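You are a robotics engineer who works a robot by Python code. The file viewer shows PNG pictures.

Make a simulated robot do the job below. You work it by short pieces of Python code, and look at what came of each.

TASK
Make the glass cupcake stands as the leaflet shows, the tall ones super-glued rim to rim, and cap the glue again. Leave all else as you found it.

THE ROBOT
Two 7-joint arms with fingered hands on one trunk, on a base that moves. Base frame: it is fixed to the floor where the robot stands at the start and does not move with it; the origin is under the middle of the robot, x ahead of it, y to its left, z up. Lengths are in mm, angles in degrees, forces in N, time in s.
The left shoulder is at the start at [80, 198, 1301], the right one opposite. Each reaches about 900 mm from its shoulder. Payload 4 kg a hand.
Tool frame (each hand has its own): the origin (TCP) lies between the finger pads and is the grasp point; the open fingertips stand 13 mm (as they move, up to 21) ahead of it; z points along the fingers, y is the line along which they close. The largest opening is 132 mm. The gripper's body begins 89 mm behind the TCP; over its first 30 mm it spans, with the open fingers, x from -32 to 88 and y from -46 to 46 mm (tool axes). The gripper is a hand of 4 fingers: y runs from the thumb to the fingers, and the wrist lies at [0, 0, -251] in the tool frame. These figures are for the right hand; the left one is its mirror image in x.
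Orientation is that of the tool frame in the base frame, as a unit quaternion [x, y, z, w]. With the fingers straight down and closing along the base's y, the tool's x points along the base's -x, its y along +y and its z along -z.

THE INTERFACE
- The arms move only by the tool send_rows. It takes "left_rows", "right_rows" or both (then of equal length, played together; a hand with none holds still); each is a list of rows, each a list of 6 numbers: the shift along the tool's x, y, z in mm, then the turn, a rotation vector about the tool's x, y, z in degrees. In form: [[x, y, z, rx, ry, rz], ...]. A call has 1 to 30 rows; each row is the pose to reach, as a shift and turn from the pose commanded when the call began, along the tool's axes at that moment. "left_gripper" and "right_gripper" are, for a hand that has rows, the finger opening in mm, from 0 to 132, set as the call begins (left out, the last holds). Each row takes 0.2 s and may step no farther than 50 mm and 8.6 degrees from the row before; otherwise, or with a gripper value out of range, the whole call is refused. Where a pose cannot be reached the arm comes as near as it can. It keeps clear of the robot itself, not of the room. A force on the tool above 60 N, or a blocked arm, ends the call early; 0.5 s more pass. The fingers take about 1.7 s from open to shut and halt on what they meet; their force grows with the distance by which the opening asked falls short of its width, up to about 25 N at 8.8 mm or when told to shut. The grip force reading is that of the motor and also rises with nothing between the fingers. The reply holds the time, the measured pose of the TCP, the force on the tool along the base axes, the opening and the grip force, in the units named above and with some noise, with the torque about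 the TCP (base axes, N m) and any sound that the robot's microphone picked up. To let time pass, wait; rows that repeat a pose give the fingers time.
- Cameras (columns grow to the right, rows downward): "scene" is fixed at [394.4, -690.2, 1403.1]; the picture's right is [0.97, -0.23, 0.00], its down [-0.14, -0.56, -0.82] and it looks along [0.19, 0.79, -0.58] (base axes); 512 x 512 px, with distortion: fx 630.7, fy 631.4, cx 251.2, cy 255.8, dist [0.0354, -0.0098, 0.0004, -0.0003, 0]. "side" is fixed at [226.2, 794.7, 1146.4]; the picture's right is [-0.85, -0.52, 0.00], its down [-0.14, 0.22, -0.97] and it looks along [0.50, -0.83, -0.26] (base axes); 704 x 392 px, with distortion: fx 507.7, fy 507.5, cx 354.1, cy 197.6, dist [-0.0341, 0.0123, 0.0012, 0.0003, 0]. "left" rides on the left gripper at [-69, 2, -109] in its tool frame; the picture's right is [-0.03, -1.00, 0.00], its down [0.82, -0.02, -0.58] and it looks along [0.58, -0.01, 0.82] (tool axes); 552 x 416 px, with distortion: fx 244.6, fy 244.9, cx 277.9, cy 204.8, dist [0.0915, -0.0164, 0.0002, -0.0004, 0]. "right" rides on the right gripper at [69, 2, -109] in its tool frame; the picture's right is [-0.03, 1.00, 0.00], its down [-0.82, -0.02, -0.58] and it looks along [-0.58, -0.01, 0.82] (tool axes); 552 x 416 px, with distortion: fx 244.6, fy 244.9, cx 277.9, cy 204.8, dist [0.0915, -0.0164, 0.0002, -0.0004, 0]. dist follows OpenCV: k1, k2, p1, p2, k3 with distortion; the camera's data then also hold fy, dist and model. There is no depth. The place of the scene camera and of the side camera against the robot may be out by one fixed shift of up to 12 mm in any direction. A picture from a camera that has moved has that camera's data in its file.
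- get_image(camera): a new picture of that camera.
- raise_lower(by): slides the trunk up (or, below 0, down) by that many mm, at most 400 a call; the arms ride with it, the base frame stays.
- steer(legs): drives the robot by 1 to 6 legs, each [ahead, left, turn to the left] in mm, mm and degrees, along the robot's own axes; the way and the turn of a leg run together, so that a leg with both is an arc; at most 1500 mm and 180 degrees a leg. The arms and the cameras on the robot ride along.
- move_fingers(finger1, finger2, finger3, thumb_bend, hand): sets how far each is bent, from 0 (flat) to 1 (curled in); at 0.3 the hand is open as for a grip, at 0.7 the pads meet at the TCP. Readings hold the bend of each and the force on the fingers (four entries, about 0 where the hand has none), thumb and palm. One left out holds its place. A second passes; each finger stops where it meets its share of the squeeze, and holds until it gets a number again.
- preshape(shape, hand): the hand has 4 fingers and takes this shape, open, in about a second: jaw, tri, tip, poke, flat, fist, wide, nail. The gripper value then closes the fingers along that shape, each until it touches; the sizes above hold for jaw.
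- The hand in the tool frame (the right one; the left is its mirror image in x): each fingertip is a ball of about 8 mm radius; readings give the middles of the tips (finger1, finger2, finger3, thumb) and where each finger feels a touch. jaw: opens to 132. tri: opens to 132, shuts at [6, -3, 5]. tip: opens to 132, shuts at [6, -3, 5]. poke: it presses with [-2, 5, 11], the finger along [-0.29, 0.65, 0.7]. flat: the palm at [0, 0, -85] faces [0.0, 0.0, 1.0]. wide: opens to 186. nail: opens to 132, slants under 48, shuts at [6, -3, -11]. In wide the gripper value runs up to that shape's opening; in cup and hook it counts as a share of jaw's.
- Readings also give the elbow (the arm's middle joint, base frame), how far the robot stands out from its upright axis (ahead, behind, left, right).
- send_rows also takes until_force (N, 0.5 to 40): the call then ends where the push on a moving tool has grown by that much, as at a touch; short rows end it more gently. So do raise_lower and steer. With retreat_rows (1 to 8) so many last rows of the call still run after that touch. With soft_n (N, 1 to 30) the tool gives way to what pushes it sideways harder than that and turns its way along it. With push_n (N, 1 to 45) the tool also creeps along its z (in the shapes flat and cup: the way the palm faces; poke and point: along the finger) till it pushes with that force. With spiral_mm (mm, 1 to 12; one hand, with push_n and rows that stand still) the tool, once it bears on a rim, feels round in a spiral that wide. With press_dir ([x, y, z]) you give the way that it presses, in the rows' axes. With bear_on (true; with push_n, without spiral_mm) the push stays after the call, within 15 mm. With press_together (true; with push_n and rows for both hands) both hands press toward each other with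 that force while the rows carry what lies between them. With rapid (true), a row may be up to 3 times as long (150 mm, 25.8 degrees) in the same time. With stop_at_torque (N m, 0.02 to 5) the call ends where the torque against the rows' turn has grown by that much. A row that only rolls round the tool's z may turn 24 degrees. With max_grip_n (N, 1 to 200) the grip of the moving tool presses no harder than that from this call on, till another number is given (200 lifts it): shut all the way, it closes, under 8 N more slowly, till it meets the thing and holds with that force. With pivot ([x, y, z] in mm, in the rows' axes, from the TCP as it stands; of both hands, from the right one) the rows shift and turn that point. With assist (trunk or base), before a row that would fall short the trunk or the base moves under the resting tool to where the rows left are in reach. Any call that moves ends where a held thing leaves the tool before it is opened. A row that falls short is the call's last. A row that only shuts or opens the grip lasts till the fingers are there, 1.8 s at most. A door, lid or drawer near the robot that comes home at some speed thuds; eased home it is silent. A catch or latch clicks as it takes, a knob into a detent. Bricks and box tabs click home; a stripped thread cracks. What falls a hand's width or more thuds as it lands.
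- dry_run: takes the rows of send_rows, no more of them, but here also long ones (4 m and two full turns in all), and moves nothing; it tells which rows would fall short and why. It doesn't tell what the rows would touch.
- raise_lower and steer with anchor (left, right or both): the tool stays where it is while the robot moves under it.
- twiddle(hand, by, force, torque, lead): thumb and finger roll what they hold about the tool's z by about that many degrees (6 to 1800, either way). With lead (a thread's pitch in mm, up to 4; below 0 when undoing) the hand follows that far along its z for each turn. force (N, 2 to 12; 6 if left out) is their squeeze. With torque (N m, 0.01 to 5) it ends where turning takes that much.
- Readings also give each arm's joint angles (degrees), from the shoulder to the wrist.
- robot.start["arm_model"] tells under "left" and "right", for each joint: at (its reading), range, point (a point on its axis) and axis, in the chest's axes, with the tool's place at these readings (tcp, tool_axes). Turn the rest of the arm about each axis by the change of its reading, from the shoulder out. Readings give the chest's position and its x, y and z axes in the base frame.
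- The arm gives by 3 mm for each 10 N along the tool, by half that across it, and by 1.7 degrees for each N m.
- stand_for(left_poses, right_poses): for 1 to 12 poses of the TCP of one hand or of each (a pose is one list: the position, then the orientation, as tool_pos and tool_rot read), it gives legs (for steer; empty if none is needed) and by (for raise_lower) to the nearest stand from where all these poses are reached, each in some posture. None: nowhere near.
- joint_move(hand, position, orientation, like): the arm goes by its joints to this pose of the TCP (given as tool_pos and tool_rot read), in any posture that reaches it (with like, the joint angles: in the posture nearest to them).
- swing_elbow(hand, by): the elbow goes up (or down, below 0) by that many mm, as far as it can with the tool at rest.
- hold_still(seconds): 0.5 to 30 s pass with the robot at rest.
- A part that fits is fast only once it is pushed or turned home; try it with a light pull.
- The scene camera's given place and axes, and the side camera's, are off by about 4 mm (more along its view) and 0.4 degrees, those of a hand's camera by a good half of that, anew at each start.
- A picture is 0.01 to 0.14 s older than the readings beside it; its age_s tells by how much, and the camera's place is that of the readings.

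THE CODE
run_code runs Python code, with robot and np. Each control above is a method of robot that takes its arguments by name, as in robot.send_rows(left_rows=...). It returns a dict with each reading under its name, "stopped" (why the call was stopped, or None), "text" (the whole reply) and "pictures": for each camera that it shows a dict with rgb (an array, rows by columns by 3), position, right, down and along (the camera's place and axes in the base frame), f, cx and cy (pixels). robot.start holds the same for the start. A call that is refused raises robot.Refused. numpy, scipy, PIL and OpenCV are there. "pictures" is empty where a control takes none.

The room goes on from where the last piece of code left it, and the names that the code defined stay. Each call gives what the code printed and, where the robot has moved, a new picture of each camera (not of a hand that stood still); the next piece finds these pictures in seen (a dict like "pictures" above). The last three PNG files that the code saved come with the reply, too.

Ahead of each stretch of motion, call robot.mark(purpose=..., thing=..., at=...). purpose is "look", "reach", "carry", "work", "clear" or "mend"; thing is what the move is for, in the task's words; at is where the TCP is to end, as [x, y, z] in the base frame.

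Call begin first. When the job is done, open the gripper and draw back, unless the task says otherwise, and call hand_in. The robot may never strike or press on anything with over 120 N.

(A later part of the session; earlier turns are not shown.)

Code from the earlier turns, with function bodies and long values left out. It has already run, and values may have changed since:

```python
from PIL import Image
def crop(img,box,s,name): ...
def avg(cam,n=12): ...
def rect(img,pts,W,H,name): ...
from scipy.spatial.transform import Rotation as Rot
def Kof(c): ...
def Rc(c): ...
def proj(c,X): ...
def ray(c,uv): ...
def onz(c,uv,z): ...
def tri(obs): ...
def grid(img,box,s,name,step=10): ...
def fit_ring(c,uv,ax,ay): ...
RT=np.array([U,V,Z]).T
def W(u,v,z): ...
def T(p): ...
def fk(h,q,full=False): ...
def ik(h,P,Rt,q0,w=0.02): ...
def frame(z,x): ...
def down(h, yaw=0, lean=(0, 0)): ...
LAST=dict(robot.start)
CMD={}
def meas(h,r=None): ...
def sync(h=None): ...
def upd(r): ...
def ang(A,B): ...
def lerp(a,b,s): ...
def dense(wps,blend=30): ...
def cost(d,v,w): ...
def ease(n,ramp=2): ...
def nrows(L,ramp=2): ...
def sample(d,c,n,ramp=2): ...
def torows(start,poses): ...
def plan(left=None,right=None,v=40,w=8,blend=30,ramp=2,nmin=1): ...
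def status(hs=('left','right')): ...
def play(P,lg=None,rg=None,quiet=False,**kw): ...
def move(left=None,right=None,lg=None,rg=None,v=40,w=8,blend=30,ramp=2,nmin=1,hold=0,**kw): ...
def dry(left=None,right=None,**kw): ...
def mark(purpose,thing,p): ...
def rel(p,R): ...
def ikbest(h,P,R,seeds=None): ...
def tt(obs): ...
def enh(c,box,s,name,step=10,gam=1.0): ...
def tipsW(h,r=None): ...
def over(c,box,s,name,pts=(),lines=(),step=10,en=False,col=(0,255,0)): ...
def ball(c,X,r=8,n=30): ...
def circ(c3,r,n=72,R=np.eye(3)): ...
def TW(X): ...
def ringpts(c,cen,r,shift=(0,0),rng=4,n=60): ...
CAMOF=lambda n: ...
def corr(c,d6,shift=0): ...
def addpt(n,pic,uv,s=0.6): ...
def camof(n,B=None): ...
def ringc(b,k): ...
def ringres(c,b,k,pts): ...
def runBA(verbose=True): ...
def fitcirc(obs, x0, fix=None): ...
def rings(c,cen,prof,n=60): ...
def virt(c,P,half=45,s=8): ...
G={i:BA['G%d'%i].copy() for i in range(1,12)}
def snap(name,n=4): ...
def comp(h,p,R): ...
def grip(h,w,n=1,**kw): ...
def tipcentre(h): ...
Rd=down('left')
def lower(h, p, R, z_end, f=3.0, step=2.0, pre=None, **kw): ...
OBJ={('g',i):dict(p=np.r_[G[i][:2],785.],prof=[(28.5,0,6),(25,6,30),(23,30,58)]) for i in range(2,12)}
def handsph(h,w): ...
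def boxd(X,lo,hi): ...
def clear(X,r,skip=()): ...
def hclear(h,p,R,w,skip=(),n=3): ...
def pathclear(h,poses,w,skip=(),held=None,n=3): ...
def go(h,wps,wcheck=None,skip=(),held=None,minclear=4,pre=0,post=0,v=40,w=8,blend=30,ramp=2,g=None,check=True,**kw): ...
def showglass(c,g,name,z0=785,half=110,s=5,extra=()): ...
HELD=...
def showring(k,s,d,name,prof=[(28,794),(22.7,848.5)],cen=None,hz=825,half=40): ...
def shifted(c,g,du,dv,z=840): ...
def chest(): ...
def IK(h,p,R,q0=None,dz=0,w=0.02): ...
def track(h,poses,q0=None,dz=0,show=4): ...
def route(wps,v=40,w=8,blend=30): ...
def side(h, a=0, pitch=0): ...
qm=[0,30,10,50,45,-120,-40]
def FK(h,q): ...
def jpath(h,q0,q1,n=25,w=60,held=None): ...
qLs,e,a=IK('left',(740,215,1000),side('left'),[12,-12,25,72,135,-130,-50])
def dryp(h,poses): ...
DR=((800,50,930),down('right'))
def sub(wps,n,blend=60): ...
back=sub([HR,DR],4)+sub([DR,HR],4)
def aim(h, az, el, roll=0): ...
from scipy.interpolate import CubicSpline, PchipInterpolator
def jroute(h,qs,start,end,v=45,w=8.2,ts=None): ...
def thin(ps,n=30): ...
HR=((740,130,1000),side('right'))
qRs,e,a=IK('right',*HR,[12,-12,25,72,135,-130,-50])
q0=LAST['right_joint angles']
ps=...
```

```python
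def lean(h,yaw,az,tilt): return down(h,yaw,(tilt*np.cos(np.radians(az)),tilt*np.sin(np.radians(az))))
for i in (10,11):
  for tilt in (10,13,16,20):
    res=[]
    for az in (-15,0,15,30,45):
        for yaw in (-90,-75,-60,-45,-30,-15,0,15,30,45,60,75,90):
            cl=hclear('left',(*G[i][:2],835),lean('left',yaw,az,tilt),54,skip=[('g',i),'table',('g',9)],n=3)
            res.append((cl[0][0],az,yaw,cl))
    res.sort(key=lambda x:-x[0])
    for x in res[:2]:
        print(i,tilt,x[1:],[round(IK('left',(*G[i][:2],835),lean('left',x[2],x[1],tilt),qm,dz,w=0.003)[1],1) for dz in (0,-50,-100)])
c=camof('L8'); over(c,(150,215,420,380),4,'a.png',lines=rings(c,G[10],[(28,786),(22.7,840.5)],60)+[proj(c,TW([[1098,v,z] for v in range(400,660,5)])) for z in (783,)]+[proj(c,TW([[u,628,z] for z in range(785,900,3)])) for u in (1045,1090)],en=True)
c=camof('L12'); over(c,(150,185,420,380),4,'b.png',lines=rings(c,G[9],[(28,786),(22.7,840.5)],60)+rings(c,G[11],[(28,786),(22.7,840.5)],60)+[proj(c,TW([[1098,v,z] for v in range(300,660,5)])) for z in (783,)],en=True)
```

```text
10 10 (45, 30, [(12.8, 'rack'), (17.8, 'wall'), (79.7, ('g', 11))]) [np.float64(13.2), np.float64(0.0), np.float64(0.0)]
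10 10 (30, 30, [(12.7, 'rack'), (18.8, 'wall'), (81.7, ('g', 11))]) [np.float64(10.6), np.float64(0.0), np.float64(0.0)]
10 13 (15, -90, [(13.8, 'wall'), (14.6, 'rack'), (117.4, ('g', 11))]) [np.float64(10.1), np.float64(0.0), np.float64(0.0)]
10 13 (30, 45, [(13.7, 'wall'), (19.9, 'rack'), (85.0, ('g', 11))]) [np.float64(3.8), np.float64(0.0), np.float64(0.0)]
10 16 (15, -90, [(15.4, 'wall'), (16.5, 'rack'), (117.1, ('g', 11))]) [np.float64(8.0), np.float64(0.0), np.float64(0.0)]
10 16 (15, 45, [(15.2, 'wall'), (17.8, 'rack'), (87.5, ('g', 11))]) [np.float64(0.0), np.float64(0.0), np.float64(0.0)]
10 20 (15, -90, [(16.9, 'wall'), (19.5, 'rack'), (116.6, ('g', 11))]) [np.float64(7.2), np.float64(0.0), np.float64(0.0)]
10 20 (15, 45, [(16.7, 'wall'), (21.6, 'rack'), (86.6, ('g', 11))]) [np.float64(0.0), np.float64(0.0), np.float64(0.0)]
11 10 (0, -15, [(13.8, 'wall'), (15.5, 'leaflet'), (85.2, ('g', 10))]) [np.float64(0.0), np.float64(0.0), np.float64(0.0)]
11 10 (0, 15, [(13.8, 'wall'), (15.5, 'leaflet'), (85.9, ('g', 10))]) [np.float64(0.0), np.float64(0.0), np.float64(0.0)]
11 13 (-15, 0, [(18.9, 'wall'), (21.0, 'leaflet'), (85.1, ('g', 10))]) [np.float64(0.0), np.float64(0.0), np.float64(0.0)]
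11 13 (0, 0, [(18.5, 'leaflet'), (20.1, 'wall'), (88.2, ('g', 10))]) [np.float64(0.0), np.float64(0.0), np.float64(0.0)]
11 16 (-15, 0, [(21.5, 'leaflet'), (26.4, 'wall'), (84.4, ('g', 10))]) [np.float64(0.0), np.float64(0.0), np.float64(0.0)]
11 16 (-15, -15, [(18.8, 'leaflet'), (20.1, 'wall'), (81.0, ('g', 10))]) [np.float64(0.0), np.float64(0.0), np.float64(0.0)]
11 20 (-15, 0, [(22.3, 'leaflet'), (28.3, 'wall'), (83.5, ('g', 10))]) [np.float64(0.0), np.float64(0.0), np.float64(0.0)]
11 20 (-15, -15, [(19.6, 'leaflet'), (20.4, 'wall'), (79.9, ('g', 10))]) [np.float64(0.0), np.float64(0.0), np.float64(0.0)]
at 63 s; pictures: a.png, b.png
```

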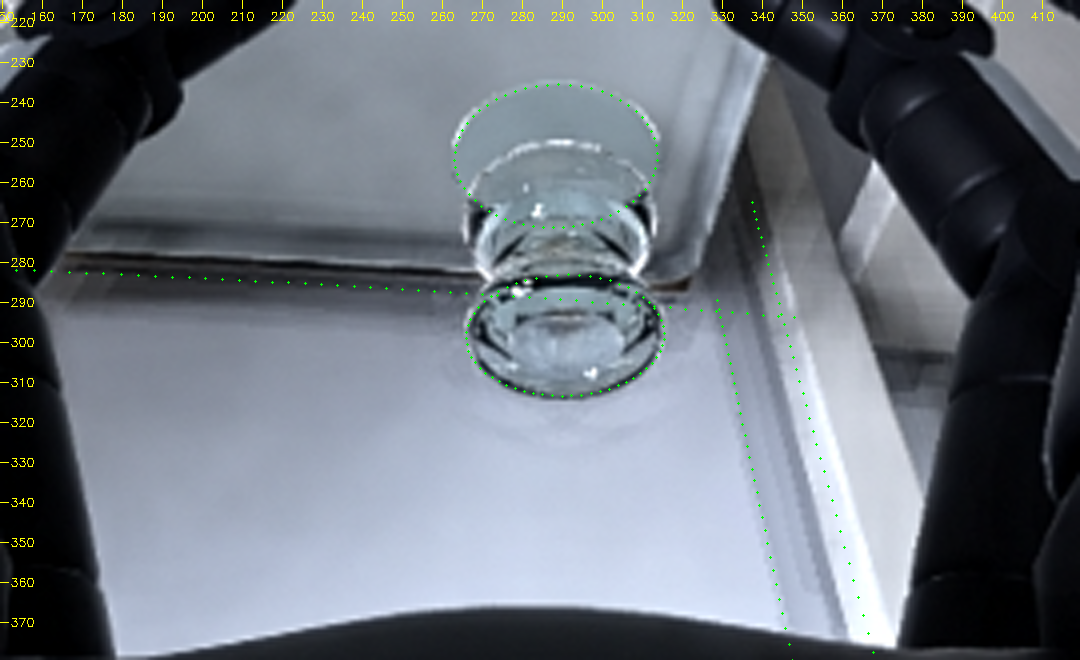

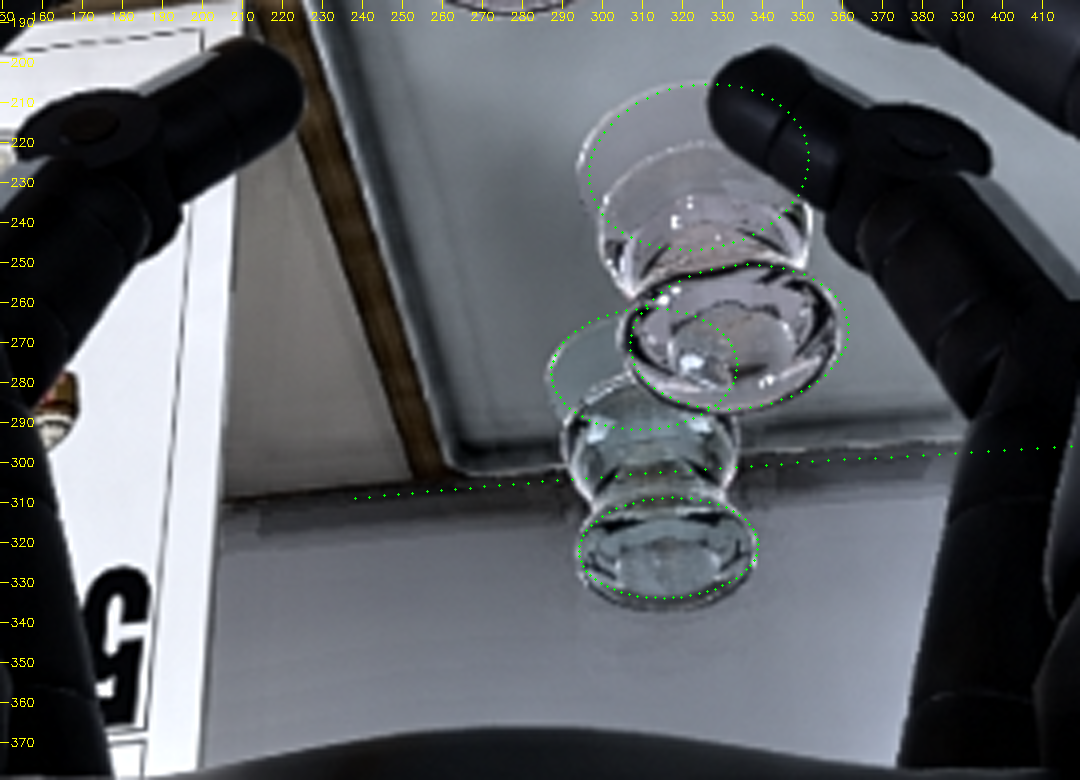

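```python
c=camof('L12')
G[9]=shifted(c,G[9],-1.8,0); G[11]=shifted(c,G[11],0,1.0); print(G[9],G[11])
for i in (9,11): OBJ[('g',i)]['p'][:2]=G[i][:2]
p0=CMD['left'][0]; g=G[9]; R9=down('left',0)
mark('reach','pink glass',(g[0],g[1],836))
go('left',[((p0[0],p0[1],905),Rd),((880,400,905),R9),((g[0],g[1],900),R9),((g[0],g[1],872),R9)],skip=[('g',8)],v=40)
c=snap('L14'); showglass(c,g,'a.png')
s=snap('S14',6); d=snap('D14',6)
showring(0,s,d,'b.png')
```

```text
[964.3 420.8 840. ] [1043.9  402.9  840. ]
12 rows; clearance [(20.9, ('g', 6)), (21.5, ('g', 9)), (35.6, 'leaflet')] | every row is in reach
t 65.5 stopped: None []
  left pos [966.1 421.3 871.3] err [ 1.8  0.6 -0.7] rot err 0.50 F [-0.1 -1.1 -0.2] w 55.7 gf 0.1 ff [0.1, 0.0, 0.0, 0.0, 0.1, 0.0] 
     q [2.9, 38.2, 0.4, 56.3, 141.5, 116.3, 47.7] elbow [ 656.3  405.3 1137.1]
at 66 s; pictures: scene, left, side, a.png, b.png
```

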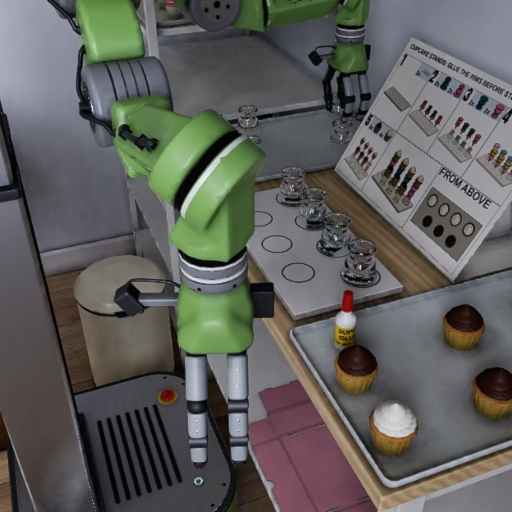

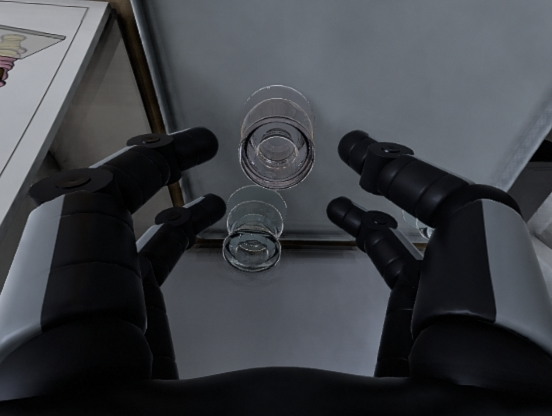

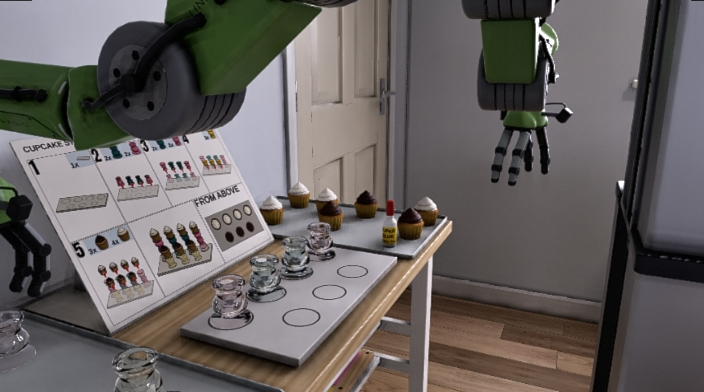

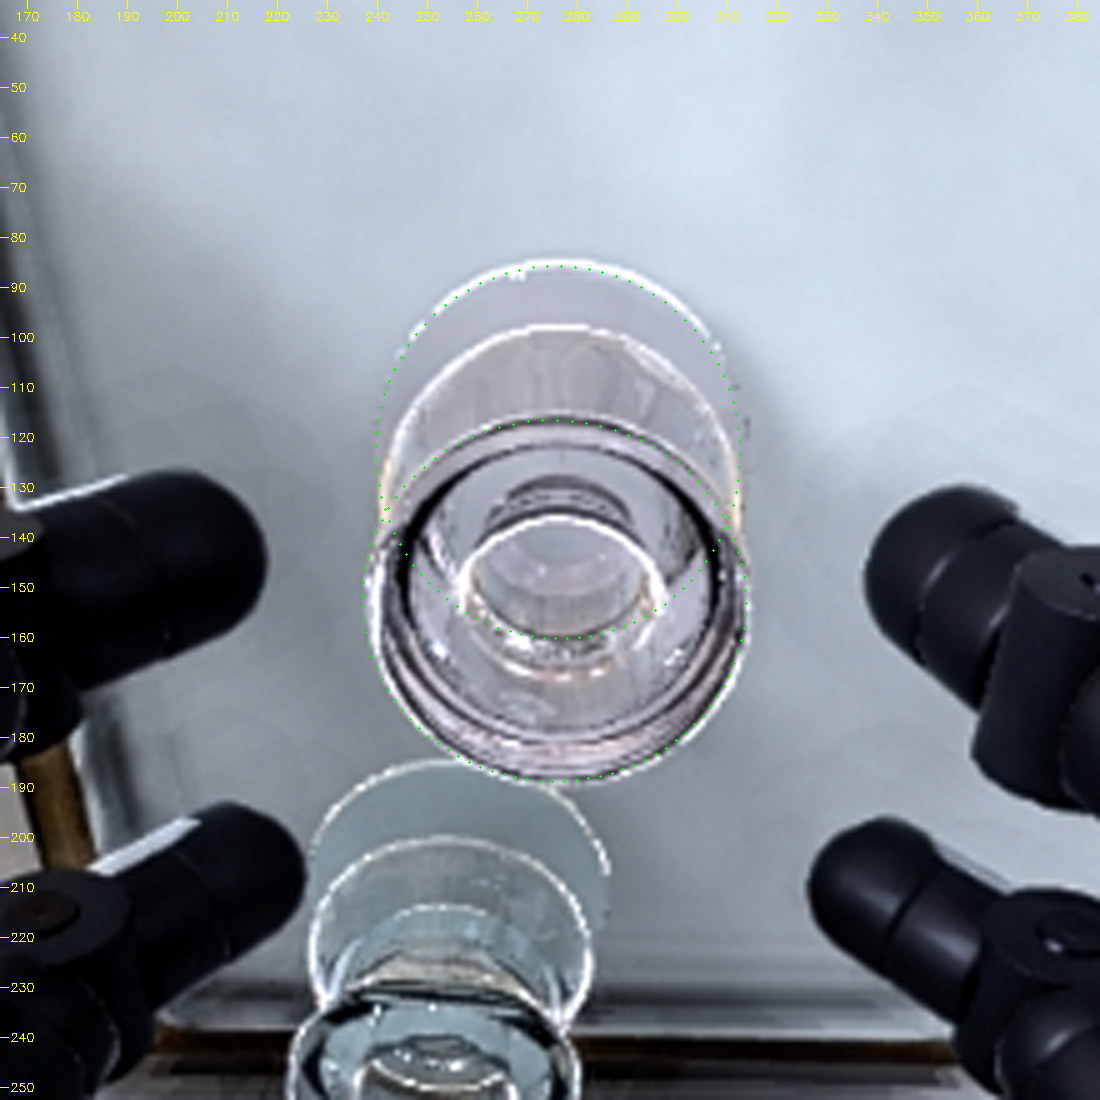

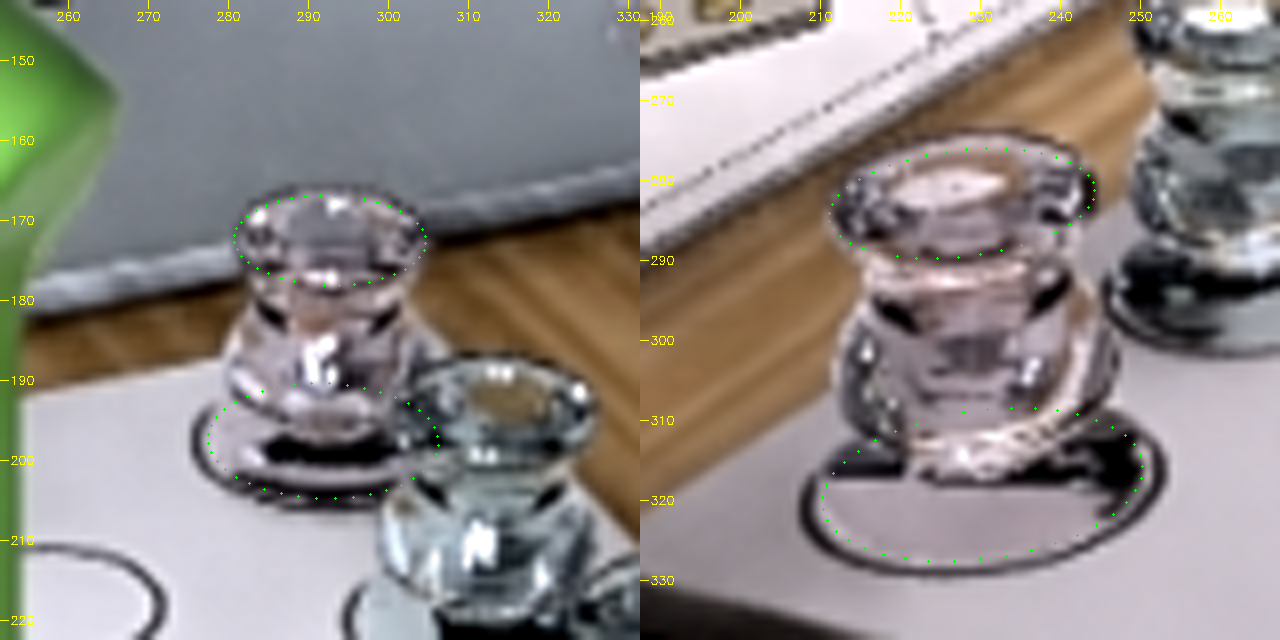

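```python
go('left',[comp('left',(g[0],g[1],835.5),R9)],skip=[('g',9)],v=20,quiet=True)
grip('left',8,max_grip_n=14); print(LAST['left_touch'])
print(tipcentre('left'))
del OBJ[('g',9)]
HL=((740,235,1000),side('left')); HR=((740,120,1000),side('right'))
qLs=IK('left',*HL,[12,-12,25,72,135,-130,-50])[0]; qRs=IK('right',*HR,[12,-12,25,72,135,-130,-50])[0]; print(qLs,qRs)
pL=CMD['left'][0]
for p,az,el in [((890,370,1000),5,35),((890,370,1020),5,25),((900,390,1010),10,28),((880,340,1020),-5,25)]:
    wps=[(pL+[-10,0,60],R9),(p,aim('left',az,el))]
    ps=route([CMD['left']]+wps,blend=40); Q=track('left',ps,show=1); print('   ',Q[-1],pathclear('left',ps,24,held=HELD),dryp('left',thin(ps))[:200])
    jpath('left',Q[-1],qLs,held=HELD)
for p,az,el in [((880,-120,1020),-20,25),((880,-150,1020),-30,20),((860,-200,1010),-40,20),((900,-60,1020),-12,22)]:
    wps=[((680,-330,990),aim('right',-45,60,0)),(p,aim('right',az,el))]
    ps=route([CMD['right']]+wps,blend=150); Q=track('right',ps,show=1); print('   ',len(ps),Q[-1],pathclear('right',ps,100),dryp('right',thin(ps))[:200])
    jpath('right',Q[-1],qRs)
```

```text
4 rows; clearance [(33.9, ('g', 11)), (35.2, 'leaflet'), (36.4, 'table')] | every row is in reach
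t 68.3 stopped: None []
  left pos [964.5 420.4 834.9] err [ 1.9  0.3 -1.3] rot err 0.25 F [ 0.6 -1.  -0.3] w 22.9 gf 11.0 ff [8.4, 9.8, 7.7, 0.0, 6.0, 0.1] 
     q [2.6, 40.4, -3.4, 50.9, 146.1, 106.5, 53.5] elbow [ 662.   404.3 1132.1]
   tips [[-19.1, 15.7, 3.7], [18.1, 18.3, 4.6], [17.9, -17.8, 4.2], [-18.4, -16.0, 4.3]]
[[-14.6, 15.5, 7.2], [14.3, 14.6, 3.5], [13.8, -15.3, 7.9], [-13.5, -15.0, -1.6]]
[ 0.6  0.3 25. ]
[  16.   -14.5   26.8   73.9  139.2 -135.   -43.7] [  22.7  -13.2   28.2   70.7  147.7 -147.1  -35.3]
left max err [0. 0.] max step [ 2.2  9.2  5.9 12.8  3.8 10.1  7.1]
     [  2.4  38.5  -1.6  54.  143.7 110.8  51.6]
    [ -9.3 -13.6   6.8 123.2 146.5  73.9  83.5] [(2.9, 'table'), (30.5, ('g', 11)), (41.9, 'leaflet')] every row is in reach
left dev 202 box [ 740.   229.8 1000. ] [ 964.5  409.9 1193.7] [(66.9, 'leaflet'), (75.1, 'wall'), (82.0, 'rack')]
left max err [0. 0.] max step [ 2.3  9.4  5.9 13.3  3.9 11.4  8. ]
     [  2.4  38.4  -1.5  54.1 143.7 111.   51.5]
    [-10.5 -16.9   4.  125.4 146.3  58.1  93. ] [(3.4, 'table'), (30.7, ('g', 11)), (41.9, 'leaflet')] every row is in reach
left dev 178 box [ 740.   227.5 1000. ] [ 943.5  387.1 1185.7] [(76.2, 'leaflet'), (82.0, 'rack'), (89.0, ('g', 8))]
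left max err [0. 0.] max step [ 2.3 10.   5.9 14.2  4.2 11.3  8.9]
     [  2.4  38.3  -1.4  54.3 143.5 111.3  51.3]
    [ -9.5 -14.    4.7 122.5 141.8  63.8  94.6] [(4.3, 'table'), (31.1, ('g', 11)), (41.9, 'leaflet')] every row is in reach
left dev 187 box [ 740.   228.5 1000. ] [ 958.7  405.5 1181.5] [(75.4, 'leaflet'), (81.2, 'wall'), (82.0, 'rack')]
left max err [0. 0.] max step [ 1.9  9.6  6.  13.4  4.  12.3  5.6]
     [  2.4  38.4  -1.5  54.1 143.7 111.   51.5]
    [ -8.6 -18.9   4.  127.1 161.3  55.   79.6] [(3.4, 'table'), (30.7, ('g', 11)), (39.9, 'leaflet')] every row is in reach
left dev 181 box [ 740.  229. 1000.] [ 934.1  385.1 1199.2] [(75.1, 'leaflet'), (82.0, 'rack'), (89.0, ('g', 8))]
right max err [0. 0.] max step [ 6.5  1.8  3.4  4.9  4.3  8.1 11.8]
     [ 87.1 -41.2  73.5  75.1 130.8 135.4 -26.2]
    16 [  9.8 -33.1  32.9 108.2 152.8  51.4  90.9] [(100.7, ('c', 'C1')), (101.2, 'leaflet'), (108.0, ('c', 'W1'))] every row is in reach
right dev 203 box [ 740.  -133.9 1000. ] [ 931.8  122.4 1203.1] [(74.2, ('glue', 0)), (86.3, ('g', 7)), (93.3, ('g', 6))]
right max err [0. 0.] max step [ 7.8  2.6  3.7  5.1  6.8  9.9 12.4]
     [ 87.1 -41.2  73.5  75.2 130.8 135.4 -26. ]
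    15 [  7.2 -29.9  28.7 106.3 133.7  48.7 111.9] [(91.8, 'leaflet'), (100.4, ('c', 'C1')), (107.5, ('c', 'W1'))] every row is in reach
right dev 191 box [ 740. -150. 1000.] [ 942.9  123.9 1170.1] [(74.2, ('glue', 0)), (86.3, ('g', 7)), (90.2, 'leaflet')]
right max err [0. 0.] max step [ 8.6  2.8  4.5  5.   9.3 11.4 14.4]
     [ 87.1 -41.2  73.5  75.1 130.8 135.4 -26.1]
    14 [ 10.7 -28.3  27.5 104.4 124.8  51.9 119.6] [(100.4, ('c', 'C1')), (106.3, ('glue', 0)), (107.6, ('c', 'W1'))] every row is in reach
right dev 197 box [ 740. -200. 1000.] [ 946.9  122.5 1151.8] [(74.2, ('glue', 0)), (86.3, ('g', 7)), (88.2, 'leaflet')]
right max err [0. 0.] max step [ 6.7  2.5  3.5  5.   4.4  7.9 12.1]
     [ 87.1 -41.2  73.5  75.1 130.8 135.4 -26.1]
    17 [  2.6 -31.8  30.9 107.  153.8  45.6  93. ] [(89.8, 'leaflet'), (100.4, ('c', 'C1')), (107.6, ('c', 'W1'))] every row is in reach
right dev 192 box [ 740.   -73.7 1000. ] [ 940.3  125.3 1198.8] [(74.2, ('glue', 0)), (86.3, ('g', 7)), (88.0, 'leaflet')]
at 68 s; pictures: scene, left, side
```

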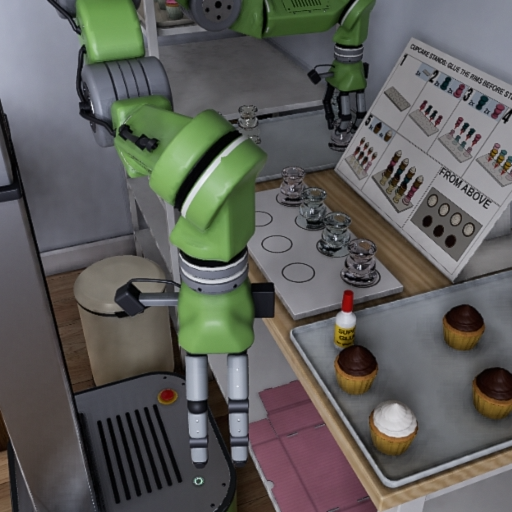

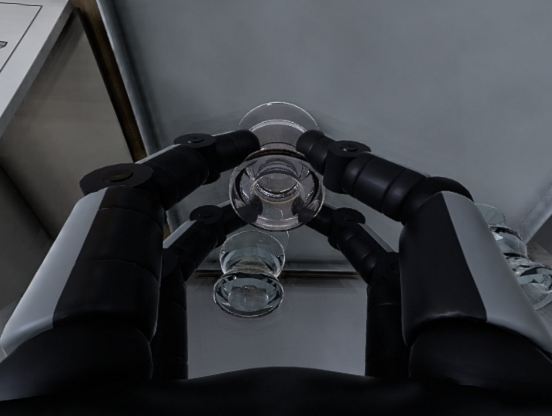

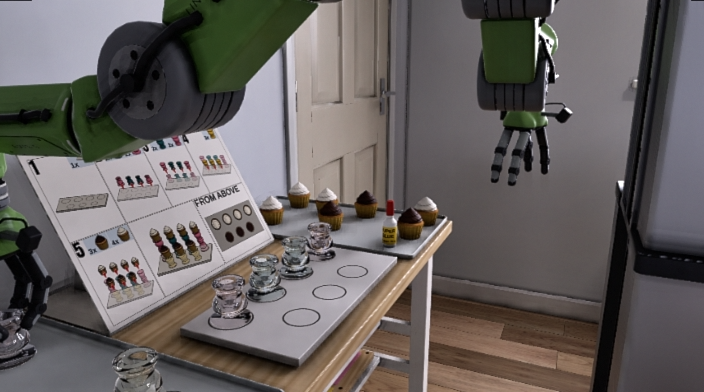

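```python
def turnsum(ps): return sum(ang(a[1],b[1]) for a,b in zip(ps[:-1],ps[1:]))
import io,contextlib
def quiet(f,*a,**k):
    with contextlib.redirect_stdout(io.StringIO()): return f(*a,**k)
for roll in (-60,-30,0,30,60):
    wl=[(pL+[-10,0,60],R9),((885,360,1020),aim('left',3,25,roll))]
    ps=route([CMD['left']]+wl,blend=40); Q=quiet(track,'left',ps); p2=quiet(jpath,'left',Q[-1],qLs)
    wr=[((680,-330,990),aim('right',-45,60,roll/2)),((885,-130,1020),aim('right',-27,20,roll))]
    pr=route([CMD['right']]+wr,blend=150); Qr=quiet(track,'right',pr); p3=quiet(jpath,'right',Qr[-1],qRs)
    print(roll,'L',round(turnsum(ps)),round(turnsum(p2)),Q[-1],'R',round(turnsum(pr)),round(turnsum(p3)),Qr[-1])
```

```text
-60 L 88 324 [-11.3 -16.9   2.3 127.1 147.9  57.6 151.7] R 87 225 [  5.2 -33.5  34.5 102.9 134.5  46.8  52.3]
-30 L 72 297 [-11.3 -17.2   2.9 126.7 147.9  57.6 121.7] R 77 248 [  5.1 -31.7  31.4 104.8 134.7  47.5  81.6]
0 L 65 271 [-11.3 -17.8   4.  126.2 147.9  57.5  91.8] R 77 273 [  5.1 -30.2  28.7 106.6 134.9  48.1 111. ]
30 L 70 246 [-11.3 -18.6   5.4 125.4 147.9  57.3  61.9] R 85 299 [  5.1 -28.7  26.1 108.2 135.1  48.6 140.4]
60 L 85 222 [-11.3 -19.6   7.4 124.2 147.9  57.1  32.1] R 101 325 [  5.1 -27.3  23.7 109.8 135.2  49.  169.9]
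at 68 s; pictures: none, as the robot has not moved
```

```python
wl=[(pL+[-10,0,60],R9),((885,360,1020),aim('left',3,25,45))]
wr=[((680,-330,990),aim('right',-45,60,-22)),((885,-130,1020),aim('right',-27,20,-45))]
dl=dense([CMD['left']]+wl,40); dr=dense([CMD['right']]+wr,150); cl_=cost(dl,40,7); cr_=cost(dr,42,8)
n=max(nrows(cl_[-1]),nrows(cr_[-1])); P={'left':sample(dl,cl_,n),'right':sample(dr,cr_,n)}
print(n,pathclear('left',P['left'],24,held=HELD),pathclear('right',P['right'],100))
txt=robot.dry_run(left_rows=torows(CMD['left'],P['left']),right_rows=torows(CMD['right'],P['right']))['text'].split('\n')[0]; print(txt)
assert 'every row' in txt
mark('carry','pink glass',HL[0])
play(P,rg=72)
jpath('left',LAST['left_joint angles'],qLs,held=HELD);jpath('right',LAST['right_joint angles'],qRs);
```

```text
15 [(3.3, 'table'), (30.6, ('g', 11)), (41.9, 'leaflet')] [(89.3, 'leaflet'), (97.6, ('c', 'C1')), (103.6, ('glue', 0))]
every row is in reach
t 71.8 stopped: None []
  left pos [ 885.1  361.3 1019.8] err [ 0.1  1.3 -0.2] rot err 0.53 F [-0.3 -0.3 -1.7] w 21.4 gf 13.7 ff [13.3, 15.1, 13.7, 0.0, 9.4, 0.0] 
     q [-10.6, -19.3, 7.0, 124.4, 149.0, 57.1, 46.4] elbow [ 362.7  403.4 1045. ]
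  right pos [ 885.6 -128.3 1021. ] err [0.6 1.7 1. ] rot err 0.36 F [-0.1  0.3  0.1] w 71.9 gf 0.1 ff [0.0, 0.0, 0.1, 0.0, 0.0, 0.0] 
     q [4.7, -30.7, 29.5, 106.4, 134.3, 48.4, 66.8] elbow [ 369.5    3.5 1066.2]
left dev 178 box [ 738.8  226.6 1001.6] [ 938.5  381.7 1189.7] [(77.4, 'leaflet'), (82.9, 'rack'), (90.4, ('g', 8))]
right dev 188 box [ 738.8 -129.1 1001.6] [ 942.   124.3 1173.3] [(74.9, ('glue', 0)), (87.9, ('g', 7)), (91.7, 'leaflet')]
at 72 s; pictures: scene, right, left, side
```

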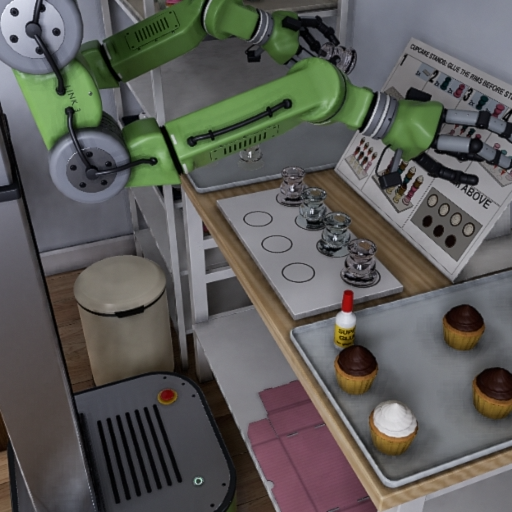

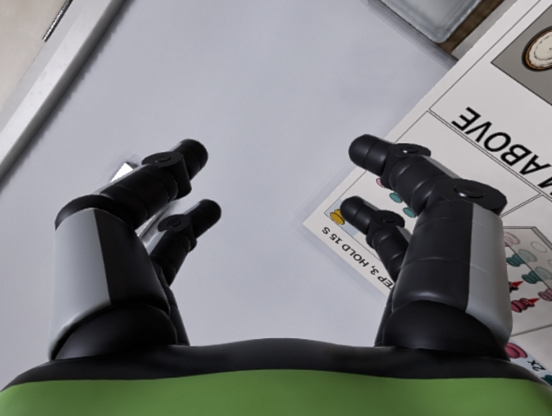

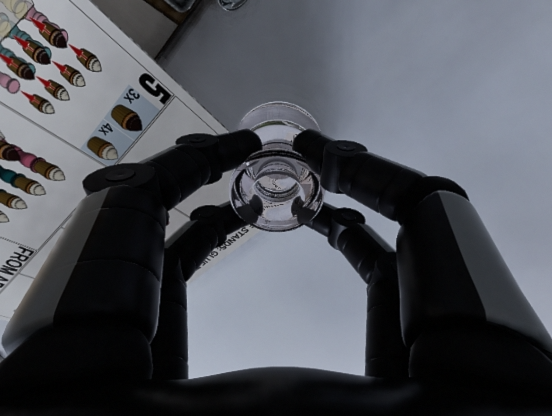

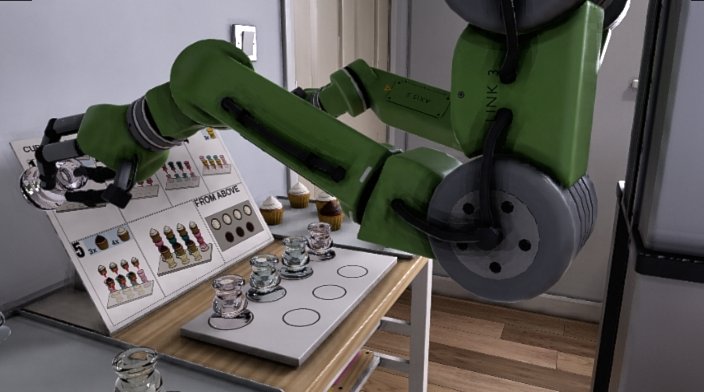

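```python
c=snap('R15',6); im=over(c,(290,190,410,310),7,None); Image.fromarray(im).rotate(222,resample=Image.BICUBIC).save('a.png')
def jmove(h,p,R,like):
    r=upd(robot.joint_move(hand=h,position=[float(x) for x in W(*p)],orientation=[float(x) for x in Rot.from_matrix(RT@R).as_quat()],like=[float(x) for x in like]))
    CMD[h]=(np.array(p,float),R)
    if r['stopped']: sync(h)
    status((h,)); return r
try:
    r=jmove('left',*HL,qLs); print(LAST['left_fingertips'])
except robot.Refused as e: print('refused',e)
```

```text
refused it found no way there; nothing moved
at 72 s; pictures: scene, side, a.png
```

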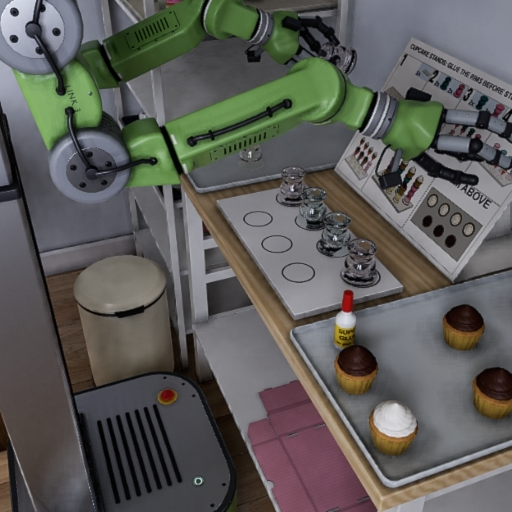

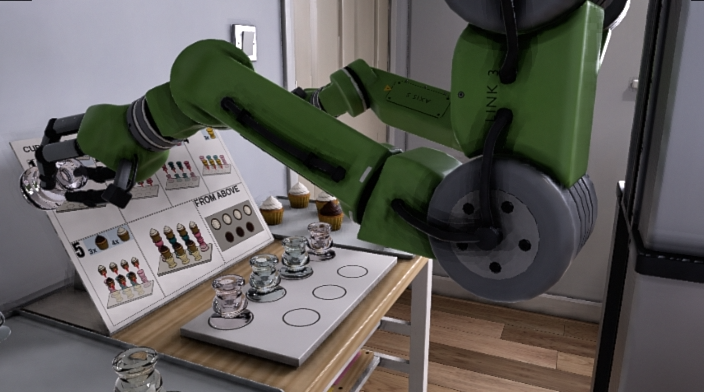

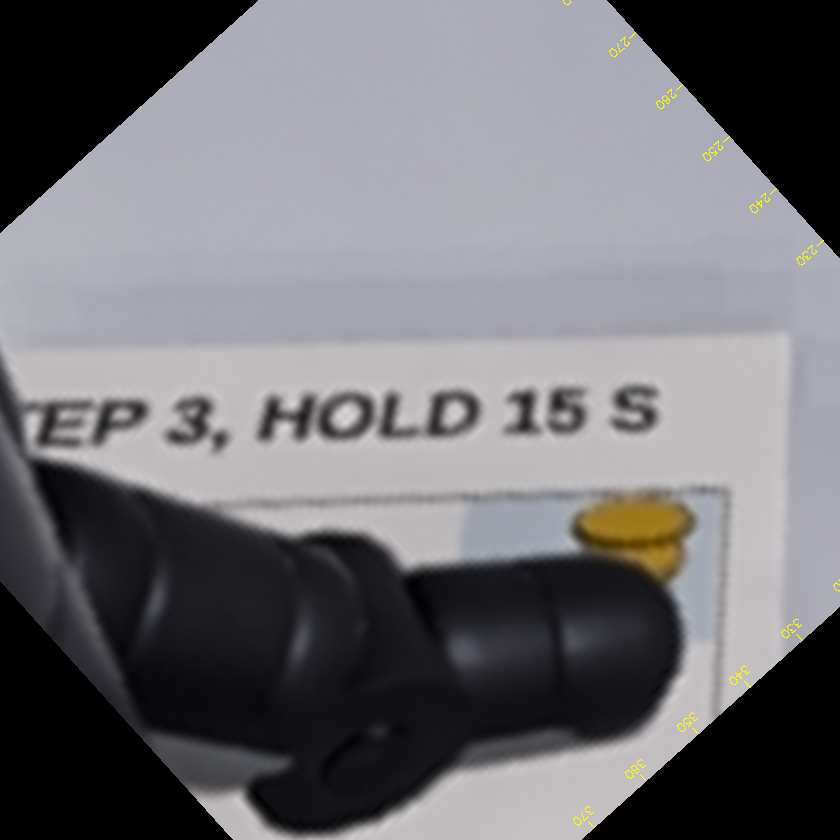

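```python
q0=np.array(LAST['left_joint angles'])
qt=q0+(qLs-q0)*0.55; print(qt)
p,R=FK('left',qt); print(p,R[:,2]); jpath('left',q0,qt,held=HELD)
try:
    r=jmove('left',p,R,qt); print(LAST['left_fingertips'])
except robot.Refused as e: print('refused',e)
```

```text
[  4.  -16.6  17.9  96.6 143.6 -48.5  -3.1]
[ 898.9  302.1 1188.8] [ 0.7 -0.4  0.5]
left dev 69 box [ 884.6  302.1 1021. ] [ 938.6  381.7 1189.8] [(77.5, 'leaflet'), (101.4, 'wall'), (145.9, ('g', 4))]
refused it found no way there; nothing moved
at 72 s; pictures: scene, side
```

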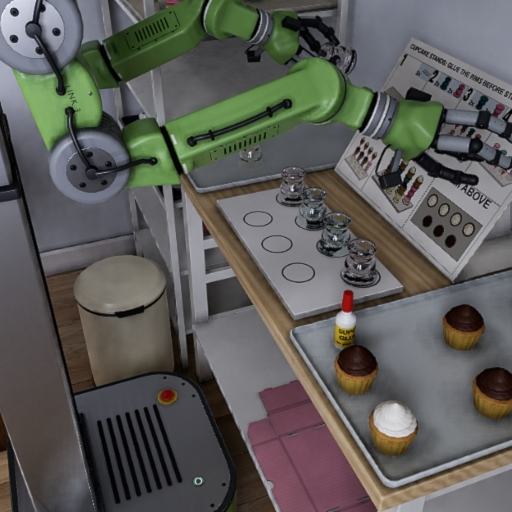

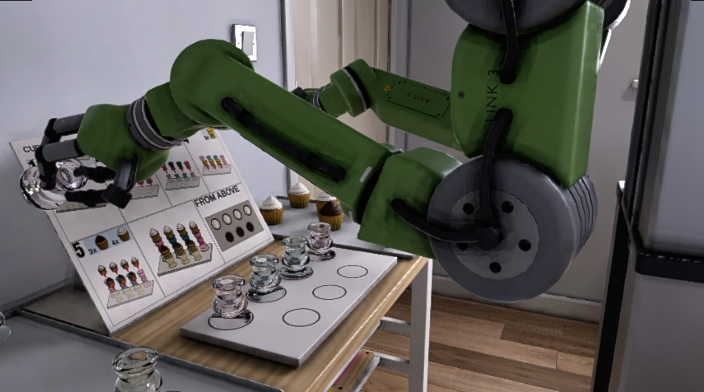

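```python
HR=((740,105,1000),side('right')); qRs=IK('right',*HR,qRs)[0]; print(qRs)
jpath('right',LAST['right_joint angles'],qRs)
mark('reach','pink glass',HR[0])
try:
    r=jmove('right',*HR,qRs)
except robot.Refused as e: print('refused',e)
```

```text
[  24.7  -12.    28.5   68.6  151.4 -152.   -31.8]
right dev 191 box [ 740.  -129.1 1000. ] [ 942.8  111.5 1177.2] [(71.7, ('glue', 0)), (86.3, ('g', 7)), (91.2, 'leaflet')]
t 77.0 stopped: None []
  right pos [ 740.5  106.1 1001. ] err [0.5 1.1 1. ] rot err 0.09 F [ 0.7 -0.7  0.4] w 72.0 gf 0.0 ff [0.0, 0.1, 0.0, 0.0, 0.0, 0.1] 
     q [24.7, -12.2, 28.2, 69.8, 151.6, -152.2, -31.1] elbow [ 465.7  -21.7 1058.1]
at 77 s; pictures: scene, right, side
```

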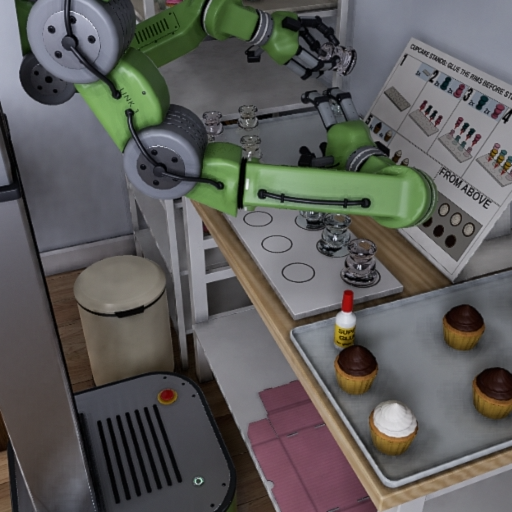

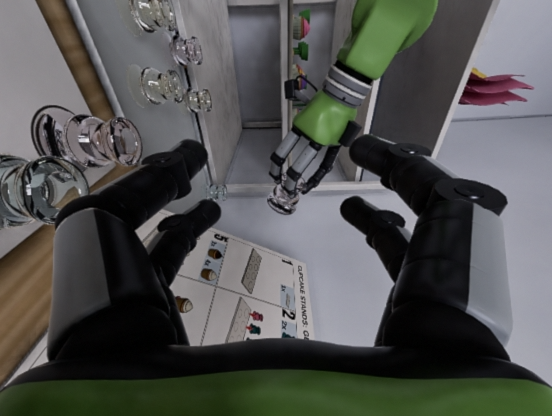

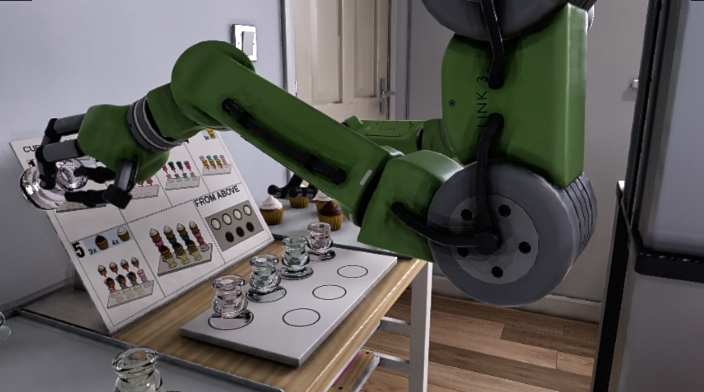

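```python
mark('carry','pink glass',HL[0])
q0=np.array(LAST['left_joint angles'])
HL=((740,250,1000),side('left')); qLs=IK('left',*HL,qLs)[0]
for fr in (1.0,0.75,0.45,0.38):
    qt=q0+(qLs-q0)*fr; p,R=FK('left',qt)
    if fr==1: p,R=HL
    try:
        r=jmove('left',p,R,qt); print('went',fr,LAST['left_fingertips']); break
    except robot.Refused as e: print(fr,'refused',e)
```

```text
1.0 refused it found no way there; nothing moved
0.75 refused it found no way there; nothing moved
0.45 refused it found no way there; nothing moved
t 79.4 stopped: None []
  left pos [ 931.4  358.9 1175.6] err [-1.2  0.7 -0.4] rot err 0.30 F [-0.5 -0.6 -2.2] w 21.3 gf 14.4 ff [11.6, 16.7, 16.4, 0.1, 11.0, 0.0] 
     q [0.5, -11.0, 1.9, 111.2, 145.8, -17.6, 13.5] elbow [ 400.6  393.2 1044.5]
went 0.38 [[-18.1, 14.9, 3.7], [18.1, 16.9, 4.2], [17.9, -17.8, 4.2], [-17.7, -14.0, 4.3]]
at 79 s; pictures: scene, left, side
```

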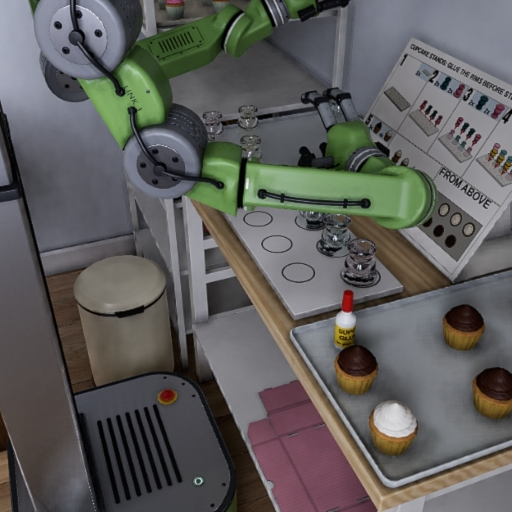

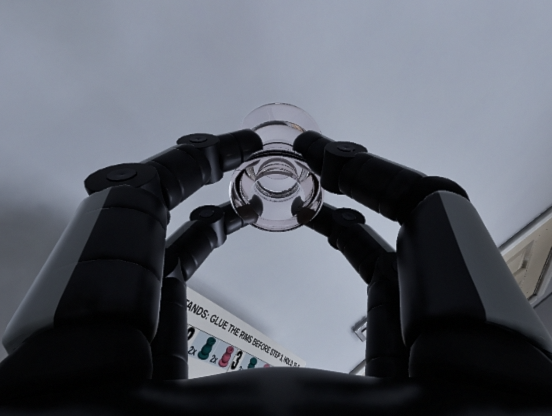

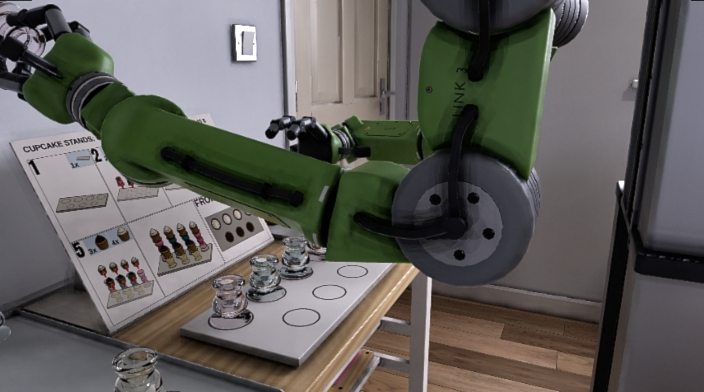

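```python
sync('left')
HL=((740,225,1000),side('left')); qLs=IK('left',*HL,qLs)[0]
ps=jroute('left',[LAST['left_joint angles'],qLs],CMD['left'],HL,v=35,w=7.5)
print(len(ps),pathclear('left',ps,24,held=HELD)); txt=dryp('left',thin(ps)); print(txt)
print(dryp('left',thin(ps,22)+sub([HL,((880,420,930),down('left'))],4)+sub([((880,420,930),down('left')),HL],4)))
assert 'every row' in txt
play({'left':ps})
cr=snap('R16',6); cl=snap('L16',6)
over(cr,(170,60,390,280),5,'a.png',en=True); over(cl,(170,60,390,280),5,'b.png',en=True)
print(LAST['left_fingertips'])
```

```text
22 [(92.0, 'rack'), (94.8, ('g', 8)), (95.4, ('g', 4))]
every row is in reach
left hand would fall short: row 25, 28, 29, 30 (row 25: joint 5 at its end (1 is at the shoulder); short by 46.0 mm and 248.0 degrees; another posture of the arm reaches the last pose; with assist the robot looks for a place from which the rows are in reach)
t 84.3 stopped: None []
  left pos [742.  223.1 999.1] err [ 2.  -1.9 -0.9] rot err 0.36 F [-0.2 -0.6 -1.7] w 21.2 gf 14.2 ff [14.4, 15.2, 15.7, 0.1, 10.5, 0.0] 
     q [14.2, 0.7, -4.8, 92.6, 138.0, -132.1, -43.6] elbow [ 447.5  400.8 1042.9]
[[-17.6, 13.4, 3.4], [18.1, 16.9, 4.2], [17.7, -18.6, 4.4], [-18.8, -13.5, 4.6]]
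at 84 s; pictures: scene, left, side, a.png, b.png
```

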